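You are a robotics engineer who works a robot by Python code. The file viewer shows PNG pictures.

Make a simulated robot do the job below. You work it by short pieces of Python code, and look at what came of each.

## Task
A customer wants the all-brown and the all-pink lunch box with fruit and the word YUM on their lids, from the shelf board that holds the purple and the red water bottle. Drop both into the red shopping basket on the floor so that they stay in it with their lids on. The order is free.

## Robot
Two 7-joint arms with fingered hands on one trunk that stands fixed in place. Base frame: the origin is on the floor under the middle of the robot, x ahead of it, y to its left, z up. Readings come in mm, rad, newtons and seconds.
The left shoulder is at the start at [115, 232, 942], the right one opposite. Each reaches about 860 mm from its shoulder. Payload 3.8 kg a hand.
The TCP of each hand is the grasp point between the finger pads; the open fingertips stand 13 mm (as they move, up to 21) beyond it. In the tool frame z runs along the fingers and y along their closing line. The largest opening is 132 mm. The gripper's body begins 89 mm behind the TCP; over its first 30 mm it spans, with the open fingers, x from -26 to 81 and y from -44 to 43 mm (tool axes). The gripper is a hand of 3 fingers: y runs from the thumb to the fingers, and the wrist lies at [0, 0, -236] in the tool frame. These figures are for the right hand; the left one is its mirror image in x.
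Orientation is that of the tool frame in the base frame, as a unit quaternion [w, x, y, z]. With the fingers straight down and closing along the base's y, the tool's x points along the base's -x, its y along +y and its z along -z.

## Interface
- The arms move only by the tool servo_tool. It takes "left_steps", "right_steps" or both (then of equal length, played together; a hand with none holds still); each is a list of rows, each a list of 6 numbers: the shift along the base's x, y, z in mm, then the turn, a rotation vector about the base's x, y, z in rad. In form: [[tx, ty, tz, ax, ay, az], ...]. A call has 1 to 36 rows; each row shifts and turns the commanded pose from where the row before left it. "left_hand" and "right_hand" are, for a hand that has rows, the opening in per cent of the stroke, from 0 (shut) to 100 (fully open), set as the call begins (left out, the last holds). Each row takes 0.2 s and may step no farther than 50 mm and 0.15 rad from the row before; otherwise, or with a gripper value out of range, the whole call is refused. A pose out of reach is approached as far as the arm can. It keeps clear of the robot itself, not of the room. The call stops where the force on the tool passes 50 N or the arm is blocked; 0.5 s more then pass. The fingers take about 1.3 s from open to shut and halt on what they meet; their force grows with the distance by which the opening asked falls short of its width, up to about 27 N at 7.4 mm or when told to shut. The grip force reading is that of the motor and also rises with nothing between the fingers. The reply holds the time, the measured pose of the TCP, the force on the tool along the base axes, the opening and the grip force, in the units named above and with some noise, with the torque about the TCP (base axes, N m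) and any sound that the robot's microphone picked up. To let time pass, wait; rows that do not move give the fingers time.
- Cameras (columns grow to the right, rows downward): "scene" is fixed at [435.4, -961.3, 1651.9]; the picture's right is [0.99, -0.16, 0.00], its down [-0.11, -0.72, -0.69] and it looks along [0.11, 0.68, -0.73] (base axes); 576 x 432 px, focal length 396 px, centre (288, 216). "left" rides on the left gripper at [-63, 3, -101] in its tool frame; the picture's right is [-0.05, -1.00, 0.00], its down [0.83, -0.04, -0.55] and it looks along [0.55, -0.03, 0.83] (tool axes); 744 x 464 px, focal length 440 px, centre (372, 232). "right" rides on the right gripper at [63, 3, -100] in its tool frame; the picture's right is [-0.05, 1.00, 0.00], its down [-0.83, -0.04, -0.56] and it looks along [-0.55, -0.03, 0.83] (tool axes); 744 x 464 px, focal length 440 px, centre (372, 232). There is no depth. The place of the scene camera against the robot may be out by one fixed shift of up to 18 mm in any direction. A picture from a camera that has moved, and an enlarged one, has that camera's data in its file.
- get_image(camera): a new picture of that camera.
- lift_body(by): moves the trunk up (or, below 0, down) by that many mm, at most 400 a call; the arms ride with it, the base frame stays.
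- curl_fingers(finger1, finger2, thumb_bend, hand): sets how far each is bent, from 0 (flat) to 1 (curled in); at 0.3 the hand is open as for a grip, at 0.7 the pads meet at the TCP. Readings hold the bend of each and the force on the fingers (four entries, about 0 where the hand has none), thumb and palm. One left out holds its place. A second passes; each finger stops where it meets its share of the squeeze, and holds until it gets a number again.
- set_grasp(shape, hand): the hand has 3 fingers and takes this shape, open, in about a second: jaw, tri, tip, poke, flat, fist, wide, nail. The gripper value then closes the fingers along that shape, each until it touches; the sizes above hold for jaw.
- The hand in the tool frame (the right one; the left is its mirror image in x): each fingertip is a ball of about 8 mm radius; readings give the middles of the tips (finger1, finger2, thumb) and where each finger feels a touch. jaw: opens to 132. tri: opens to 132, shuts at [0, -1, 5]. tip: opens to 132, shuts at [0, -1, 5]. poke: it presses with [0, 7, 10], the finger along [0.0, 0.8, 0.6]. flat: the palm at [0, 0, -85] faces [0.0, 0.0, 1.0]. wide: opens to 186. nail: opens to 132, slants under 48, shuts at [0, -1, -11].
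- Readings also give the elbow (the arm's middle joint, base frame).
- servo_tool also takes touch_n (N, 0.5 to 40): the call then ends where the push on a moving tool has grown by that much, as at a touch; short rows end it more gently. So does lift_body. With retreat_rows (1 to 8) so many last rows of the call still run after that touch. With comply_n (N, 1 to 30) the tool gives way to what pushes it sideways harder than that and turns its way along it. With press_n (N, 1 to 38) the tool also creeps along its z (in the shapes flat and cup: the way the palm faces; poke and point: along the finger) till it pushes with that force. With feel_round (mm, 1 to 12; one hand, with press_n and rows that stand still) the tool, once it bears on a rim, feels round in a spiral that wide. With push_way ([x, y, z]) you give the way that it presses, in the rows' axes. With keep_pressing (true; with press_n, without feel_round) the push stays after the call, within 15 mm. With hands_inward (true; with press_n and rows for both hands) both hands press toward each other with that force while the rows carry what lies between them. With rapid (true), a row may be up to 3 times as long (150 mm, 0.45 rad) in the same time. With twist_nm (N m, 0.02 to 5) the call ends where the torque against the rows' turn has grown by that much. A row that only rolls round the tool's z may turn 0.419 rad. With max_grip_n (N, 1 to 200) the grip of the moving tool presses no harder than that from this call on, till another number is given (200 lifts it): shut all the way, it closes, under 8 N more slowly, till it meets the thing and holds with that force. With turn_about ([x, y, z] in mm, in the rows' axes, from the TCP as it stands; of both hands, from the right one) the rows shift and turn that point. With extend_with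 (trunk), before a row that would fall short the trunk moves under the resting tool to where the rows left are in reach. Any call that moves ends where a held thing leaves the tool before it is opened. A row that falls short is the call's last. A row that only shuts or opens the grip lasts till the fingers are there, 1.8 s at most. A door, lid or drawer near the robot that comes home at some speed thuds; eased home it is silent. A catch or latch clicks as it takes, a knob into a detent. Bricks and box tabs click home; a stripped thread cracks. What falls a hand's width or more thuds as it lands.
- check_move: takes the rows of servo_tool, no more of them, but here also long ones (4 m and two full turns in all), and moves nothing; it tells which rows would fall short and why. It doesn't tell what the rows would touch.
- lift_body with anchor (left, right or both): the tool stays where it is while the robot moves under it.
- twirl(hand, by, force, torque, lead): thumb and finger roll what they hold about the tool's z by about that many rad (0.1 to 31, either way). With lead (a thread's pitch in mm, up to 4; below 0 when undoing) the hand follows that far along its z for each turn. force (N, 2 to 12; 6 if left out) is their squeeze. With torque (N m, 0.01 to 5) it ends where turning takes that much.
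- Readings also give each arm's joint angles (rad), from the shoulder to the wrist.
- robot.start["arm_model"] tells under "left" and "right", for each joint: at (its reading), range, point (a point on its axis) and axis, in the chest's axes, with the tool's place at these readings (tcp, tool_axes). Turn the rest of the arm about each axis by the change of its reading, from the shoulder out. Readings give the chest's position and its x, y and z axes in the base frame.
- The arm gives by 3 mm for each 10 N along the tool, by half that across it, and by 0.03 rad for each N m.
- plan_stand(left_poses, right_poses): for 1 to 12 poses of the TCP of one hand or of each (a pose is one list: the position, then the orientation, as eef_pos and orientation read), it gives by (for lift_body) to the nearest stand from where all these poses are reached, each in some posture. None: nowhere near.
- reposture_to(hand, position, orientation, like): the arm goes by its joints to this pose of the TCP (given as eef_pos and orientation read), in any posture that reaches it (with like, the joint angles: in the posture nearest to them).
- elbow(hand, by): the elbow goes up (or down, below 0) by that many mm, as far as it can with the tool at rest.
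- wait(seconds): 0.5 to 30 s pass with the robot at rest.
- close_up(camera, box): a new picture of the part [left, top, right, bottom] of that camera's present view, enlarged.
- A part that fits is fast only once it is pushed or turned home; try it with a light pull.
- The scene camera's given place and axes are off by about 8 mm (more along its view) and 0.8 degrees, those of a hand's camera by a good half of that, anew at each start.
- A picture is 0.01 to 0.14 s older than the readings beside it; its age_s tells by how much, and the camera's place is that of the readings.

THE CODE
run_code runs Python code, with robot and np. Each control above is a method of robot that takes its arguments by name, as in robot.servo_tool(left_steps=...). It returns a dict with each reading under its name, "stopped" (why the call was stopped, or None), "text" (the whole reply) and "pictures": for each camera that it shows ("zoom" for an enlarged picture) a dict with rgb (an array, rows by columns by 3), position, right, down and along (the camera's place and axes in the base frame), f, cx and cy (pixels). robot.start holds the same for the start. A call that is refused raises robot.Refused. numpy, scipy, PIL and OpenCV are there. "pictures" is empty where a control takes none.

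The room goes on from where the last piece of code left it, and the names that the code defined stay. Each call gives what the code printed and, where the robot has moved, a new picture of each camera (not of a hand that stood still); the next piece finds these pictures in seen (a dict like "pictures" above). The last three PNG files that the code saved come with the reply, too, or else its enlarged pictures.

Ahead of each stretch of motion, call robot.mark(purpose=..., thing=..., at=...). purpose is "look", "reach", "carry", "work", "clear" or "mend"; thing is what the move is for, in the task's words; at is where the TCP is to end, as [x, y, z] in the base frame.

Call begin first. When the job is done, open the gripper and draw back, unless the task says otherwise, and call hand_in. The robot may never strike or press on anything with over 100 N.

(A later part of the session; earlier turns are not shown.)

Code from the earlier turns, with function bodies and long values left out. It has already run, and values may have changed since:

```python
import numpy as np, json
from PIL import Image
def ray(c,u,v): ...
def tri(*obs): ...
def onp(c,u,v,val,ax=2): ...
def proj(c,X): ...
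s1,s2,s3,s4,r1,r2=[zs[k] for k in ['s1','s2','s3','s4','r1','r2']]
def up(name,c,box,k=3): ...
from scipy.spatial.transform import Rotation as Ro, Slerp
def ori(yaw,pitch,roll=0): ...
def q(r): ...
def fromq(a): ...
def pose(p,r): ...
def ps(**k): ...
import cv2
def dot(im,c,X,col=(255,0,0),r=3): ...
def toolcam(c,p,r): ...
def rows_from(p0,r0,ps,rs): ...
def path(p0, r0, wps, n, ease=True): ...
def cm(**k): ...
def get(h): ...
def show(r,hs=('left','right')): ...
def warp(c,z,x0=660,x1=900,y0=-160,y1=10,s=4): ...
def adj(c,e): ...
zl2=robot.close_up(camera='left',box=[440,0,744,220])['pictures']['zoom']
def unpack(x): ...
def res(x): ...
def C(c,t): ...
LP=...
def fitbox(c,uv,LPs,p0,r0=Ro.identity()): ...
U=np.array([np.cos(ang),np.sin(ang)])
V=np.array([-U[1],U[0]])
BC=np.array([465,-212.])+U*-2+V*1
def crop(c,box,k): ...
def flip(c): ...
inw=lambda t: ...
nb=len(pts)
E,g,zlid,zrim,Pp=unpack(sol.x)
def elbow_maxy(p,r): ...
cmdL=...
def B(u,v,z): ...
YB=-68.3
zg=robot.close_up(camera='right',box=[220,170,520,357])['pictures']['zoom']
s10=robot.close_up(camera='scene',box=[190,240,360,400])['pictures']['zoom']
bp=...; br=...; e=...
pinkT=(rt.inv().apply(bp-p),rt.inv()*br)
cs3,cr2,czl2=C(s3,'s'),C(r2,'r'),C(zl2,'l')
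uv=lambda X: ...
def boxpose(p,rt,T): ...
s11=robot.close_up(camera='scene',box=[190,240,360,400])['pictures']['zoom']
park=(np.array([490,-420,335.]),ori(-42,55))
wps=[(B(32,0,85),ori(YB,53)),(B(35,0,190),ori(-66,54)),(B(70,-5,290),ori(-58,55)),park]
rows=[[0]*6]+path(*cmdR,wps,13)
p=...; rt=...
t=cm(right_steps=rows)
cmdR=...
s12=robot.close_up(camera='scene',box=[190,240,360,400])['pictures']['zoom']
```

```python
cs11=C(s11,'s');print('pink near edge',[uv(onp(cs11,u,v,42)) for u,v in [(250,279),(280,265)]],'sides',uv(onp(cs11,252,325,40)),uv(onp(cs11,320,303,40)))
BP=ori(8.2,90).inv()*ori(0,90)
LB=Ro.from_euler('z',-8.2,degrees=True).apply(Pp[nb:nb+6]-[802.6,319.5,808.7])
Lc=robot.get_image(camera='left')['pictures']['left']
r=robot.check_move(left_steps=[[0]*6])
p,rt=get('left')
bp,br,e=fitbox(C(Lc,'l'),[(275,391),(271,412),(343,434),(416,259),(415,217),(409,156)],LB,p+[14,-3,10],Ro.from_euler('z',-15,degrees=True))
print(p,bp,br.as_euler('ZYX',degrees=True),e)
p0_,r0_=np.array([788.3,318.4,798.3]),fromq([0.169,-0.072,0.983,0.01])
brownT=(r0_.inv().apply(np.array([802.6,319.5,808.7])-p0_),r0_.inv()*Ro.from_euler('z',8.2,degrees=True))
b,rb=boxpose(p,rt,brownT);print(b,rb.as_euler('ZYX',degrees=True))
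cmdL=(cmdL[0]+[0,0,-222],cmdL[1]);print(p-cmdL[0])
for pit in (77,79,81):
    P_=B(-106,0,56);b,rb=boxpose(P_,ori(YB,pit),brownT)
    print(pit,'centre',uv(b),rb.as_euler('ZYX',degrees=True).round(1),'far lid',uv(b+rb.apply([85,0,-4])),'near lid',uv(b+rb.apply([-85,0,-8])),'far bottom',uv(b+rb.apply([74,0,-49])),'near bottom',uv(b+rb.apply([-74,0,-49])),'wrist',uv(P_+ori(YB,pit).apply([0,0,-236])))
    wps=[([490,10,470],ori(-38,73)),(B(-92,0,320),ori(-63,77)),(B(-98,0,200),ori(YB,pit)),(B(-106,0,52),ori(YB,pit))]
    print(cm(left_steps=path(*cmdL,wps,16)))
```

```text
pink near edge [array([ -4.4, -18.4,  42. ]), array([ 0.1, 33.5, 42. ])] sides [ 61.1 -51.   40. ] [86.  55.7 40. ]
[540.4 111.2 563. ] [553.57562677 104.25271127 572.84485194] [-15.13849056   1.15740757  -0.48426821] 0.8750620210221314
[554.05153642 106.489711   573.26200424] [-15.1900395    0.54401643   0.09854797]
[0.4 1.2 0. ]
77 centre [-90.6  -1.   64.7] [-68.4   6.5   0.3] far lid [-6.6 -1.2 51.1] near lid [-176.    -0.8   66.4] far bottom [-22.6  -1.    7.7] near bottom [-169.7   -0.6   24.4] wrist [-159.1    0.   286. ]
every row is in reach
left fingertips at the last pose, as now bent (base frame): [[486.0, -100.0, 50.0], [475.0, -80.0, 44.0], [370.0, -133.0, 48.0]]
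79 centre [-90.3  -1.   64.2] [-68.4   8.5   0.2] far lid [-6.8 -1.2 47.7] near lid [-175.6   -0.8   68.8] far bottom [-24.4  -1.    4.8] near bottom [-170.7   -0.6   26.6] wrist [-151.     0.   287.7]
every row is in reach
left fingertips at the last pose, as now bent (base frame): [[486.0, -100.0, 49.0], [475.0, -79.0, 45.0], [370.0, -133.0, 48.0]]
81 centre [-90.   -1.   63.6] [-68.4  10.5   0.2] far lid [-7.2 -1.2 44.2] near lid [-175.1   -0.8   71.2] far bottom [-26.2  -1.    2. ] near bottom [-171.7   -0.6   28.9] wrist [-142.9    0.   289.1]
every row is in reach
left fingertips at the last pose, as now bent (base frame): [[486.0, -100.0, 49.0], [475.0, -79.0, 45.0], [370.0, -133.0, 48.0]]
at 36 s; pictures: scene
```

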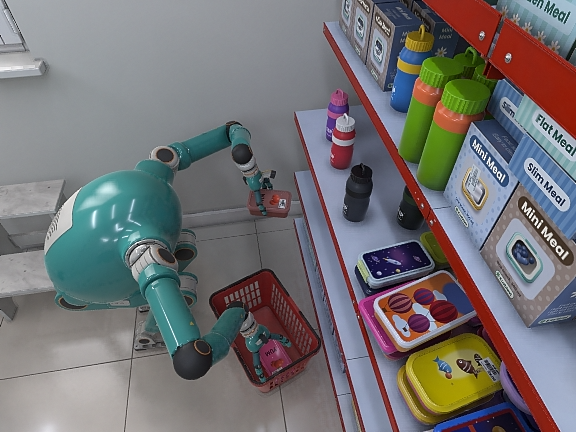

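```python
robot.mark(purpose='carry',thing='brown lunch box',at=[float(a) for a in B(-103,0,53).round()])
wps=[([490,10,470],ori(-38,73)),(B(-90,0,320),ori(-63,77)),(B(-96,1,200),ori(YB,79)),(B(-102,1,88),ori(YB,79))]
rows=path(*cmdL,wps,16)
p,rt=cmdL
for w in rows:
    p=p+w[:3];rt=Ro.from_rotvec(w[3:])*rt;b,rb=boxpose(p,rt,brownT);print(uv(p),uv(b+rb.apply([-85,0,-49])),uv(p+rt.apply([0,0,-236])),round(np.linalg.norm(w[:3])))
t=cm(left_steps=rows);print(t)
if t.startswith('every row'):
    r=robot.servo_tool(left_steps=rows);cmdL=wps[-1];show(r,['left']);p,rt=get('left');print(uv(p),(rt*cmdL[1].inv()).as_rotvec().round(3),uv(np.array(r['left_elbow'])))
s13=robot.close_up(camera='scene',box=[190,240,360,400])['pictures']['zoom']
```

```text
[-260.   176.7  551.8] [-304.9  121.5  514.1] [-308.2  118.2  775.3] 18
[-243.3  157.5  531.6] [-293.2  106.3  494.4] [-295.2  104.6  755.6] 33
[-222.5  134.1  505.7] [-278.1   88.6  469.2] [-278.3   88.7  730.4] 41
[-201.9  111.6  479. ] [-262.5   72.4  443.3] [-260.7   74.1  704.5] 41
[-179.8   88.7  452. ] [-244.2   55.1  417.1] [-239.3   57.8  678.3] 42
[-153.6   62.6  425.1] [-221.1   34.4  391.2] [-212.5   37.7  652.2] 46
[-127.2   36.9  397.6] [-197.2   14.3  364.7] [-185.    17.8  625.6] 46
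[-105.2   15.4  368.7] [-177.2   -1.3  336.8] [-161.4    2.1  597.5] 42
[-91.9   2.3 337.5] [-165.5   -8.4  306.7] [-146.    -5.5  567.1] 36
[-9.040e+01 -2.000e-01  3.029e+02] [-164.9   -6.6  272.9] [-142.    -4.3  533.1] 35
[-9.230e+01  1.000e-01  2.626e+02] [-167.3   -3.9  233.5] [-141.3   -2.2  493.4] 40
[-94.9   0.8 220.1] [-170.3   -0.9  192. ] [-1.412e+02  1.000e-01  4.515e+02] 43
[-97.1   1.1 179.2] [-172.7    0.5  151.4] [-142.1    1.1  410.8] 41
[-99.2   1.1 138.7] [-174.8    0.5  110.9] [-144.3    1.1  370.3] 41
[-101.     1.1  106.2] [-176.6    0.5   78.5] [-146.     1.1  337.9] 32
[-102.    1.   88.] [-177.6    0.4   60.3] [-147.     1.   319.7] 18
every row is in reach
left fingertips at the last pose, as now bent (base frame): [[489.0, -104.0, 85.0], [477.0, -83.0, 81.0], [373.0, -137.0, 84.0]]
t 39.4 stopped None
left {'eef_pos': [430.5, -114.6, 87.8], 'orientation': [0.077, 0.56, 0.823, -0.053], 'contact_force': [1.1, 0.8, -1.3], 'moment': [0.0, -0.03, -0.01], 'opening': 99.2, 'grasp_force': 27.1, 'shape': 'jaw', 'bend': [0.39, 0.41, 0.4], 'finger forces': [14.5, 14.0, 0.0, 0.0, 29.8, 0.0], 'fingertips': [[-11.8, 58.8, 4.9], [12.2, 56.2, 4.1], [-0.3, -61.3, 4.8]], 'touch': [[-11.0, 53.4, 3.5], [10.7, 54.7, -4.9], [0.0, -56.4, -3.9]], 'joint angles': [1.646, 0.258, -1.613, 1.225, -2.36, 0.96, -1.134], 'elbow': [394.3, 189.1, 466.3]}
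  | left joints allow a turn about the tool's z of: [2.443, -4.538]
  | trunk travel left (down, up): [1.0, 483.0]
  | chest position: [130.6, -1.2, 708.8]
  | chest axes: [[0.6751, 0.0, -0.7378], [0.0, 1.0, 0.0], [0.7378, 0.0, 0.6751]]
[-101.3    3.    87.8] [ 0.004  0.003 -0.003] [-396.8   81.6  466.3]
at 39 s; pictures: scene, left, 127_zoom.png
```

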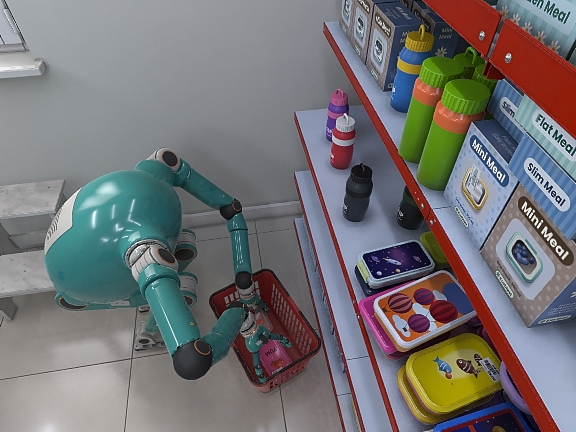

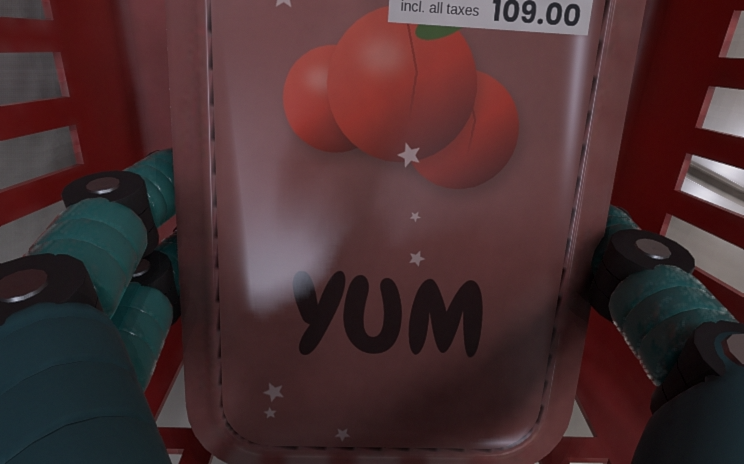

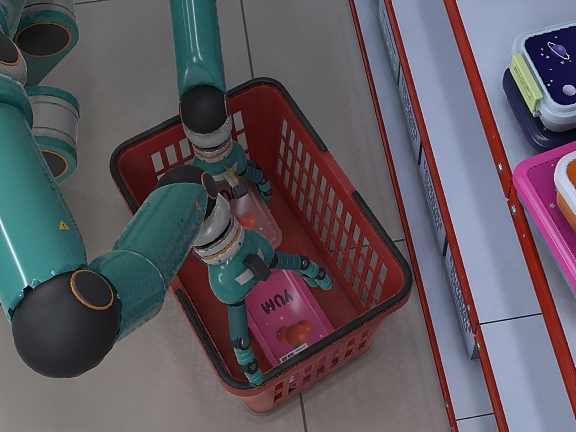

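```python
rows=[[*(-0.5*U),-5,0,0,0]]*5+[[0,0,-3,0,0,0]]*6
print(cm(left_steps=rows))
r=robot.servo_tool(left_steps=rows,touch_n=2.5);show(r,['left']);p,rt=get('left');b,rb=boxpose(p,rt,brownT)
print(uv(p),'far bottom',uv(b+rb.apply([74,0,-49])),'far lid',uv(b+rb.apply([85,0,-4])),'near lid',uv(b+rb.apply([-85,0,-8])))
s14=robot.close_up(camera='scene',box=[190,240,360,400])['pictures']['zoom']
```

```text
every row is in reach
left fingertips at the last pose, as now bent (base frame): [[488.0, -101.0, 42.0], [476.0, -80.0, 38.0], [372.0, -134.0, 41.0]]
t 41.3 stopped stopped in row 7 (left hand): the force on the tool changed by as much as was asked; the commanded pose now lies on the row's line, as far along as the tool got
left {'eef_pos': [429.4, -110.3, 63.8], 'orientation': [0.077, 0.559, 0.824, -0.054], 'contact_force': [-0.3, -1.1, -0.5], 'moment': [-0.01, 0.04, 0.07], 'opening': 99.1, 'grasp_force': 26.8, 'shape': 'jaw', 'bend': [0.39, 0.41, 0.4], 'finger forces': [14.1, 14.5, 0.1, 0.1, 30.2, 0.0], 'fingertips': [[-11.8, 58.8, 4.9], [12.2, 56.2, 4.1], [-0.3, -61.3, 4.8]], 'touch': [[-12.6, 53.6, 2.6], [10.9, 55.5, -4.3], [0.6, -55.9, -4.2]], 'joint angles': [1.613, 0.227, -1.625, 1.124, -2.361, 0.897, -1.169], 'elbow': [384.1, 182.9, 454.0]}
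  | left joints allow a turn about the tool's z of: [2.443, -4.712]
  | trunk travel left (down, up): [2.0, 483.0]
  | chest position: [130.6, -1.2, 708.8]
  | chest axes: [[0.6751, 0.0, -0.7378], [0.0, 1.0, 0.0], [0.7378, 0.0, 0.6751]]
  | stopped in row 7 (left hand): the force on the tool changed by as much as was asked; the commanded pose now lies on the row's line, as far along as the tool got
[-105.7    3.5   63.8] far bottom [-24.2   2.4  12.3] far lid [-6.5  2.3 55.1] near lid [-175.2    2.8   76.9]
at 41 s; pictures: scene, left, 131_zoom.png
```

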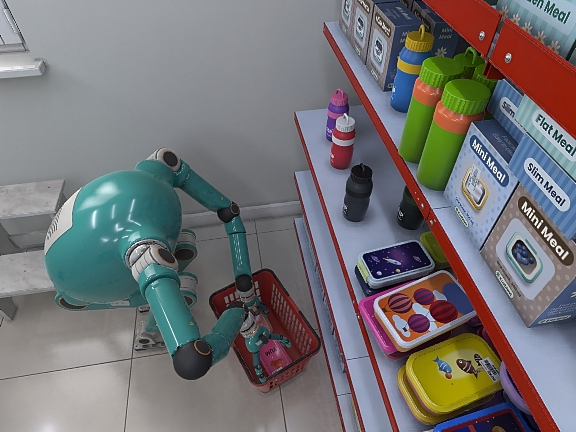

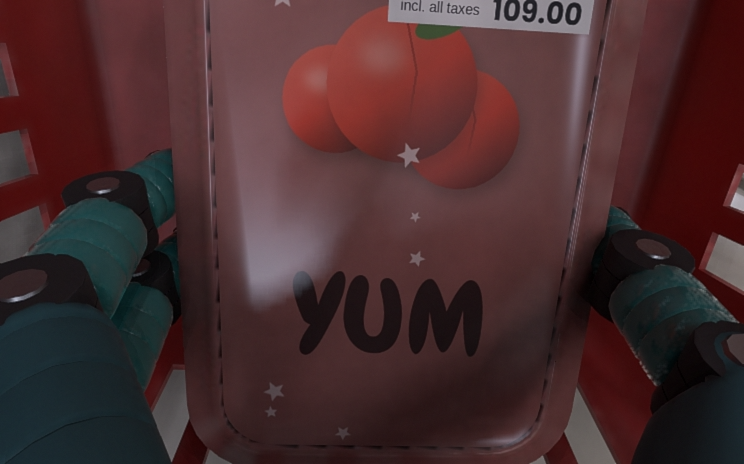

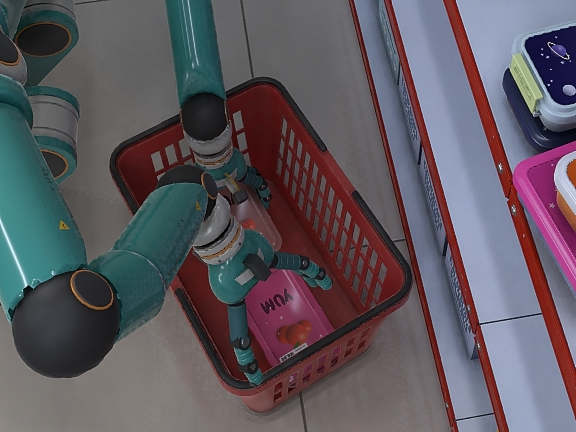

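```python
def shift(a,b,box):
    A=cv2.resize(a['rgb'].mean(2).astype('f4'),None,fx=4,fy=4,interpolation=cv2.INTER_CUBIC);Bq=cv2.resize(b['rgb'].mean(2).astype('f4'),None,fx=4,fy=4,interpolation=cv2.INTER_CUBIC)
    l,t,r_,b_=[4*x for x in box];m=cv2.matchTemplate(Bq[t-24:b_+24,l-24:r_+24],A[t:b_,l:r_],cv2.TM_CCOEFF_NORMED);i=np.unravel_index(m.argmax(),m.shape);return (np.array(i[::-1])-24)/4,round(float(m.max()),2)
for n,box in dict(pink=(262,290,315,350),rim=(330,170,410,320),rim2=(110,130,170,190)).items(): print(n,shift(s13,s14,box),shift(s12,s13,box))
print('basket since start',shift(s10,s14,(340,200,412,320)))
s15=robot.close_up(camera='scene',box=[235,280,315,360])['pictures']['zoom']
cs15=C(s15,'s');im=s15['rgb'].copy()
for a in np.arange(-32,33,8): dot(im,cs15,b+rb.apply([85,a,-3]),(0,255,0),1);dot(im,cs15,B(-1,a+1,42),(255,255,0),1)
for a in np.arange(-60,61,10): dot(im,cs15,b+rb.apply([a,54,-3]),(0,255,0),1)
Image.fromarray(cv2.resize(np.clip(im*1.4,0,255).astype('u1'),None,fx=2,fy=2,interpolation=cv2.INTER_CUBIC)).save('a.png')
```

```text
pink (array([-0.25, -0.25]), 0.99) (array([0., 0.]), 1.0)
rim (array([-0.25, -0.25]), 0.98) (array([0., 0.]), 1.0)
rim2 (array([-0.25, -0.25]), 0.99) (array([0., 0.]), 0.99)
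basket since start (array([-0.25, -0.25]), 0.93)
at 41 s; pictures: a.png
```

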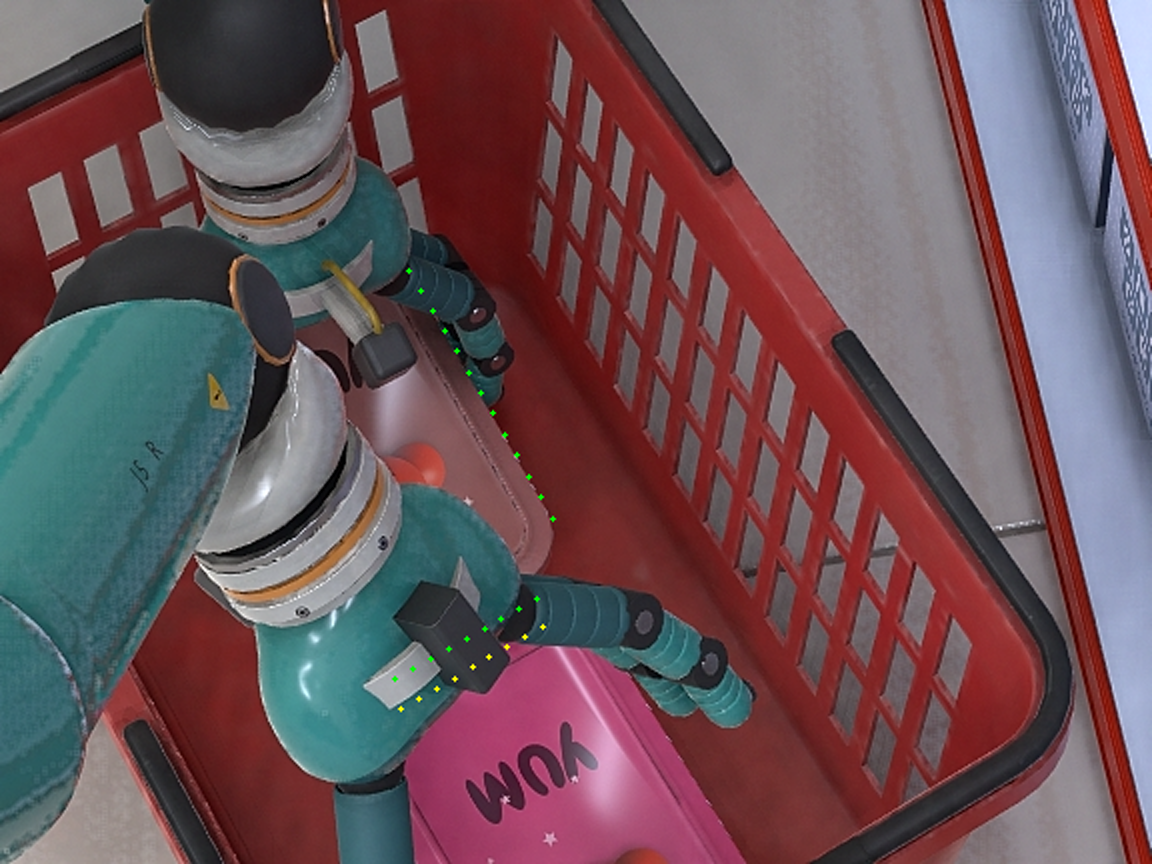

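```python
rows=[[*(4*U),-1,0,0,0],[*(3*U),-3,0,0,0]]+[[0,0,-3,0,0,0]]*5
r=robot.servo_tool(left_steps=rows,touch_n=2.5);show(r,['left']);p,rt=get('left');b,rb=boxpose(p,rt,brownT)
print(uv(p),'far bottom',uv(b+rb.apply([74,0,-49])),'far lid',uv(b+rb.apply([85,0,-4])),'near lid',uv(b+rb.apply([-85,0,-8])))
s16=robot.close_up(camera='scene',box=[190,240,360,400])['pictures']['zoom']
for n,box in dict(pink=(262,290,315,350),rim=(330,170,410,320)).items(): print(n,shift(s14,s16,box))
s17=robot.close_up(camera='scene',box=[235,280,315,360])['pictures']['zoom']
```

```text
t 43.6 stopped stopped in row 7 (left hand): the force on the tool changed by as much as was asked; the commanded pose now lies on the row's line, as far along as the tool got
left {'eef_pos': [432.5, -118.7, 45.6], 'orientation': [0.078, 0.559, 0.824, -0.057], 'contact_force': [1.1, 0.5, 1.0], 'moment': [-0.19, -0.01, -0.03], 'opening': 98.4, 'grasp_force': 27.2, 'shape': 'jaw', 'bend': [0.4, 0.41, 0.4], 'finger forces': [12.8, 16.4, 0.1, 0.0, 30.3, 0.0], 'fingertips': [[-11.8, 58.7, 5.3], [12.2, 56.2, 4.1], [-0.3, -61.3, 4.8]], 'touch': [[-12.3, 54.2, 1.6], [10.8, 53.9, -4.0], [0.0, -55.8, -4.6]], 'joint angles': [1.593, 0.164, -1.628, 0.988, -2.337, 0.834, -1.23], 'elbow': [371.9, 164.3, 448.6]}
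  | left joints allow a turn about the tool's z of: [2.094, -4.712]
  | trunk travel left (down, up): [1.0, 483.0]
  | chest position: [130.5, -1.2, 708.8]
  | chest axes: [[0.6751, 0.0, -0.7377], [0.0, 1.0, 0.0], [0.7377, 0.0, 0.6751]]
  | stopped in row 7 (left hand): the force on the tool changed by as much as was asked; the commanded pose now lies on the row's line, as far along as the tool got
[-96.7   3.3  45.6] far bottom [-15.    1.9  -5.5] far lid [ 2.5  2.  37.4] near lid [-166.3    2.6   58.3]
pink (array([0., 0.]), 1.0)
rim (array([0., 0.]), 1.0)
at 44 s; pictures: scene, left, 135_zoom.png, 136_zoom.png
```

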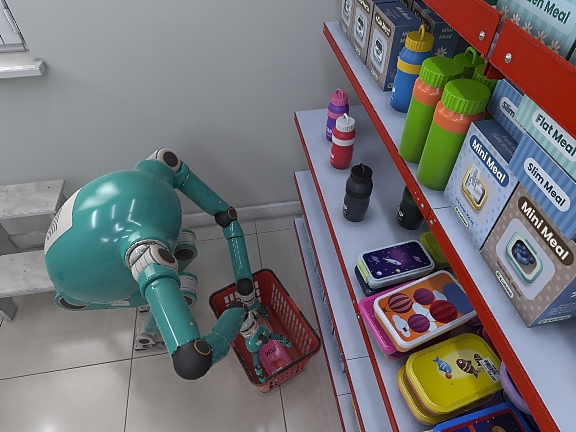

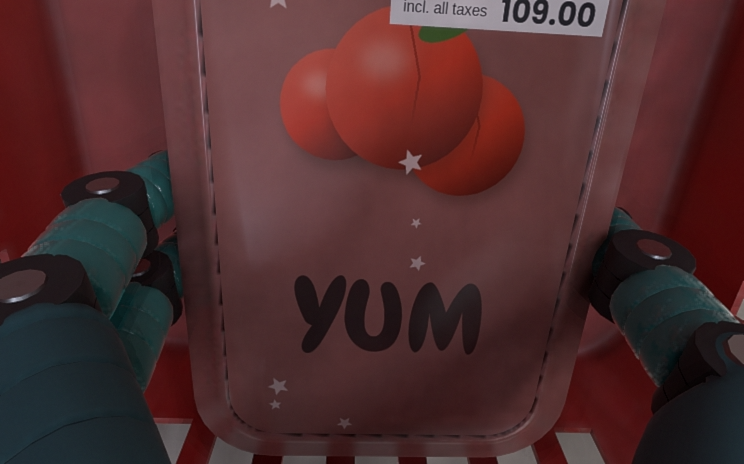

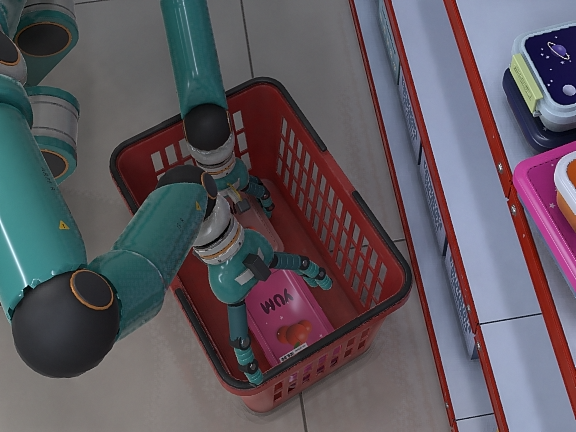

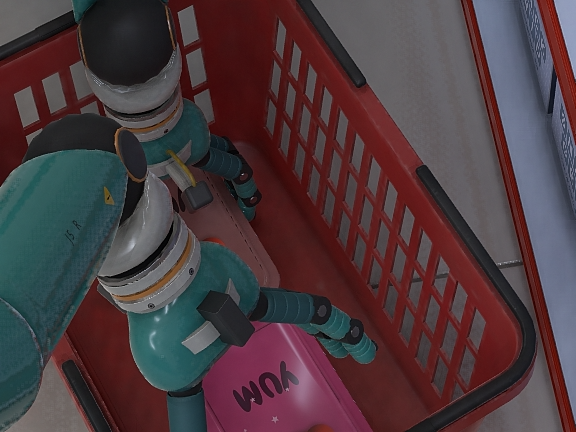

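```python
p,rt=get('left');cmdL=(p,cmdL[1])
end=(B(-80,5,345),ori(-62,68))
robot.mark(purpose='clear',thing='brown lunch box',at=[float(a) for a in end[0].round()])
wps=[(B(-96,3,110),ori(YB,79)),(B(-88,3,230),ori(-67,75)),end]
rows=[[0]*6]+path(*cmdL,wps,10)
t=cm(left_steps=rows);print(t)
if t.startswith('every row'):
    r=robot.servo_tool(left_steps=rows,left_hand=96);cmdL=end;show(r)
f1=robot.close_up(camera='scene',box=[190,240,360,400])['pictures']['zoom']
f2=robot.close_up(camera='scene',box=[270,0,570,225])['pictures']['zoom']
print('basket',shift(s10,f1,(340,200,412,320)),'pink',shift(s12,f1,(262,290,315,350)))
for n,box in dict(purple=(110,172,152,215),red=(120,220,165,300),black=(145,345,195,420),upper=(230,50,420,330)).items(): print(n,shift(s4,f2,box))
```

```text
every row is in reach
left fingertips at the last pose, as now bent (base frame): [[496.0, -117.0, 344.0], [484.0, -98.0, 335.0], [386.0, -162.0, 340.0]]
t 47.1 stopped None
left {'eef_pos': [440.4, -132.7, 342.8], 'orientation': [0.162, 0.506, 0.841, -0.098], 'contact_force': [0.9, -0.2, -0.6], 'moment': [0.0, -0.01, -0.04], 'opening': 126.8, 'grasp_force': 0.1, 'shape': 'jaw', 'bend': [0.31, 0.31, 0.32], 'finger forces': [0.0, 0.0, 0.0, 0.1, 0.1, 0.0], 'fingertips': [[-12.0, 71.8, 4.6], [11.2, 72.2, 5.0], [-0.1, -72.4, 4.6]], 'joint angles': [1.902, 0.501, -1.363, 1.983, -2.309, 1.379, -0.752], 'elbow': [467.2, 237.8, 553.1]}
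right {'eef_pos': [487.5, -419.9, 333.6], 'orientation': [0.28, 0.343, 0.89, -0.108], 'contact_force': [0.1, -0.3, -0.4], 'moment': [-0.01, -0.05, 0.03], 'opening': 126.6, 'grasp_force': 0.0, 'shape': 'jaw', 'bend': [0.32, 0.32, 0.31], 'finger forces': [0.1, 0.1, 0.1, 0.1, 0.0, 0.1], 'fingertips': [[12.4, 70.8, 5.1], [-11.5, 70.7, 5.2], [-0.1, -72.4, 4.1]], 'joint angles': [1.506, 1.775, -1.429, 2.381, 0.438, -1.271, 0.651], 'elbow': [280.7, -542.6, 707.9]}
  | left joints allow a turn about the tool's z of: [3.491, -4.363]
  | trunk travel left (down, up): [1.0, 483.0]
  | chest position: [130.6, -1.2, 708.8]
  | chest axes: [[0.6751, 0.0, -0.7378], [0.0, 1.0, 0.0], [0.7378, 0.0, 0.6751]]
basket (array([-0.25, -0.25]), 0.93) pink (array([-0.25, -0.25]), 0.98)
purple (array([0., 0.]), 0.97)
red (array([0., 0.]), 0.99)
black (array([0., 0.]), 0.95)
upper (array([0., 0.]), 1.0)
at 47 s; pictures: scene, left, 140_zoom.png, 141_zoom.png
```

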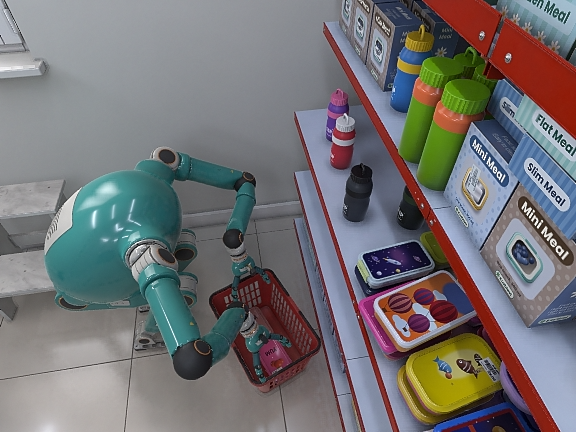

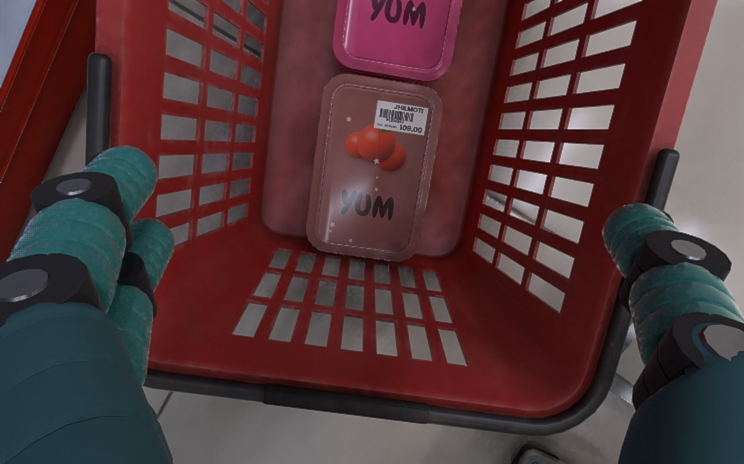

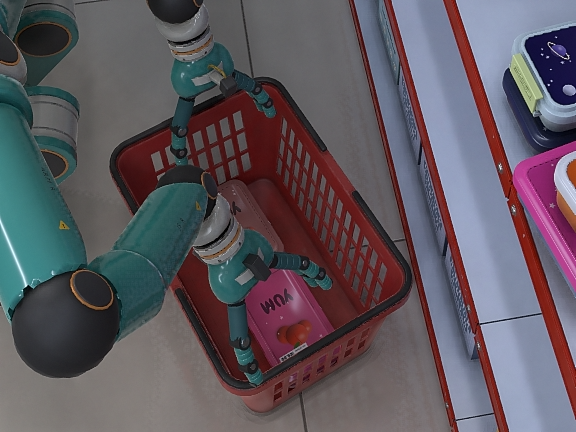

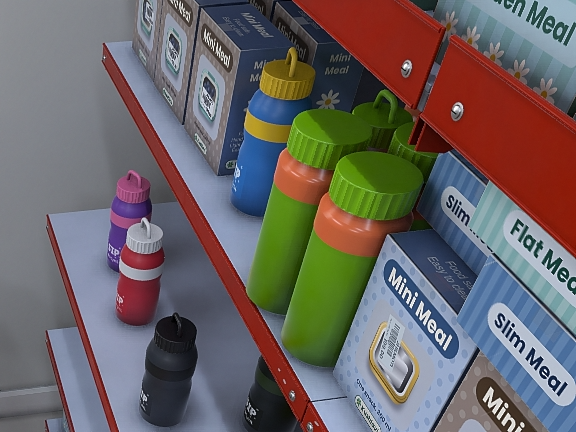

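Request:
hand_in()

```text
Handed in.
```

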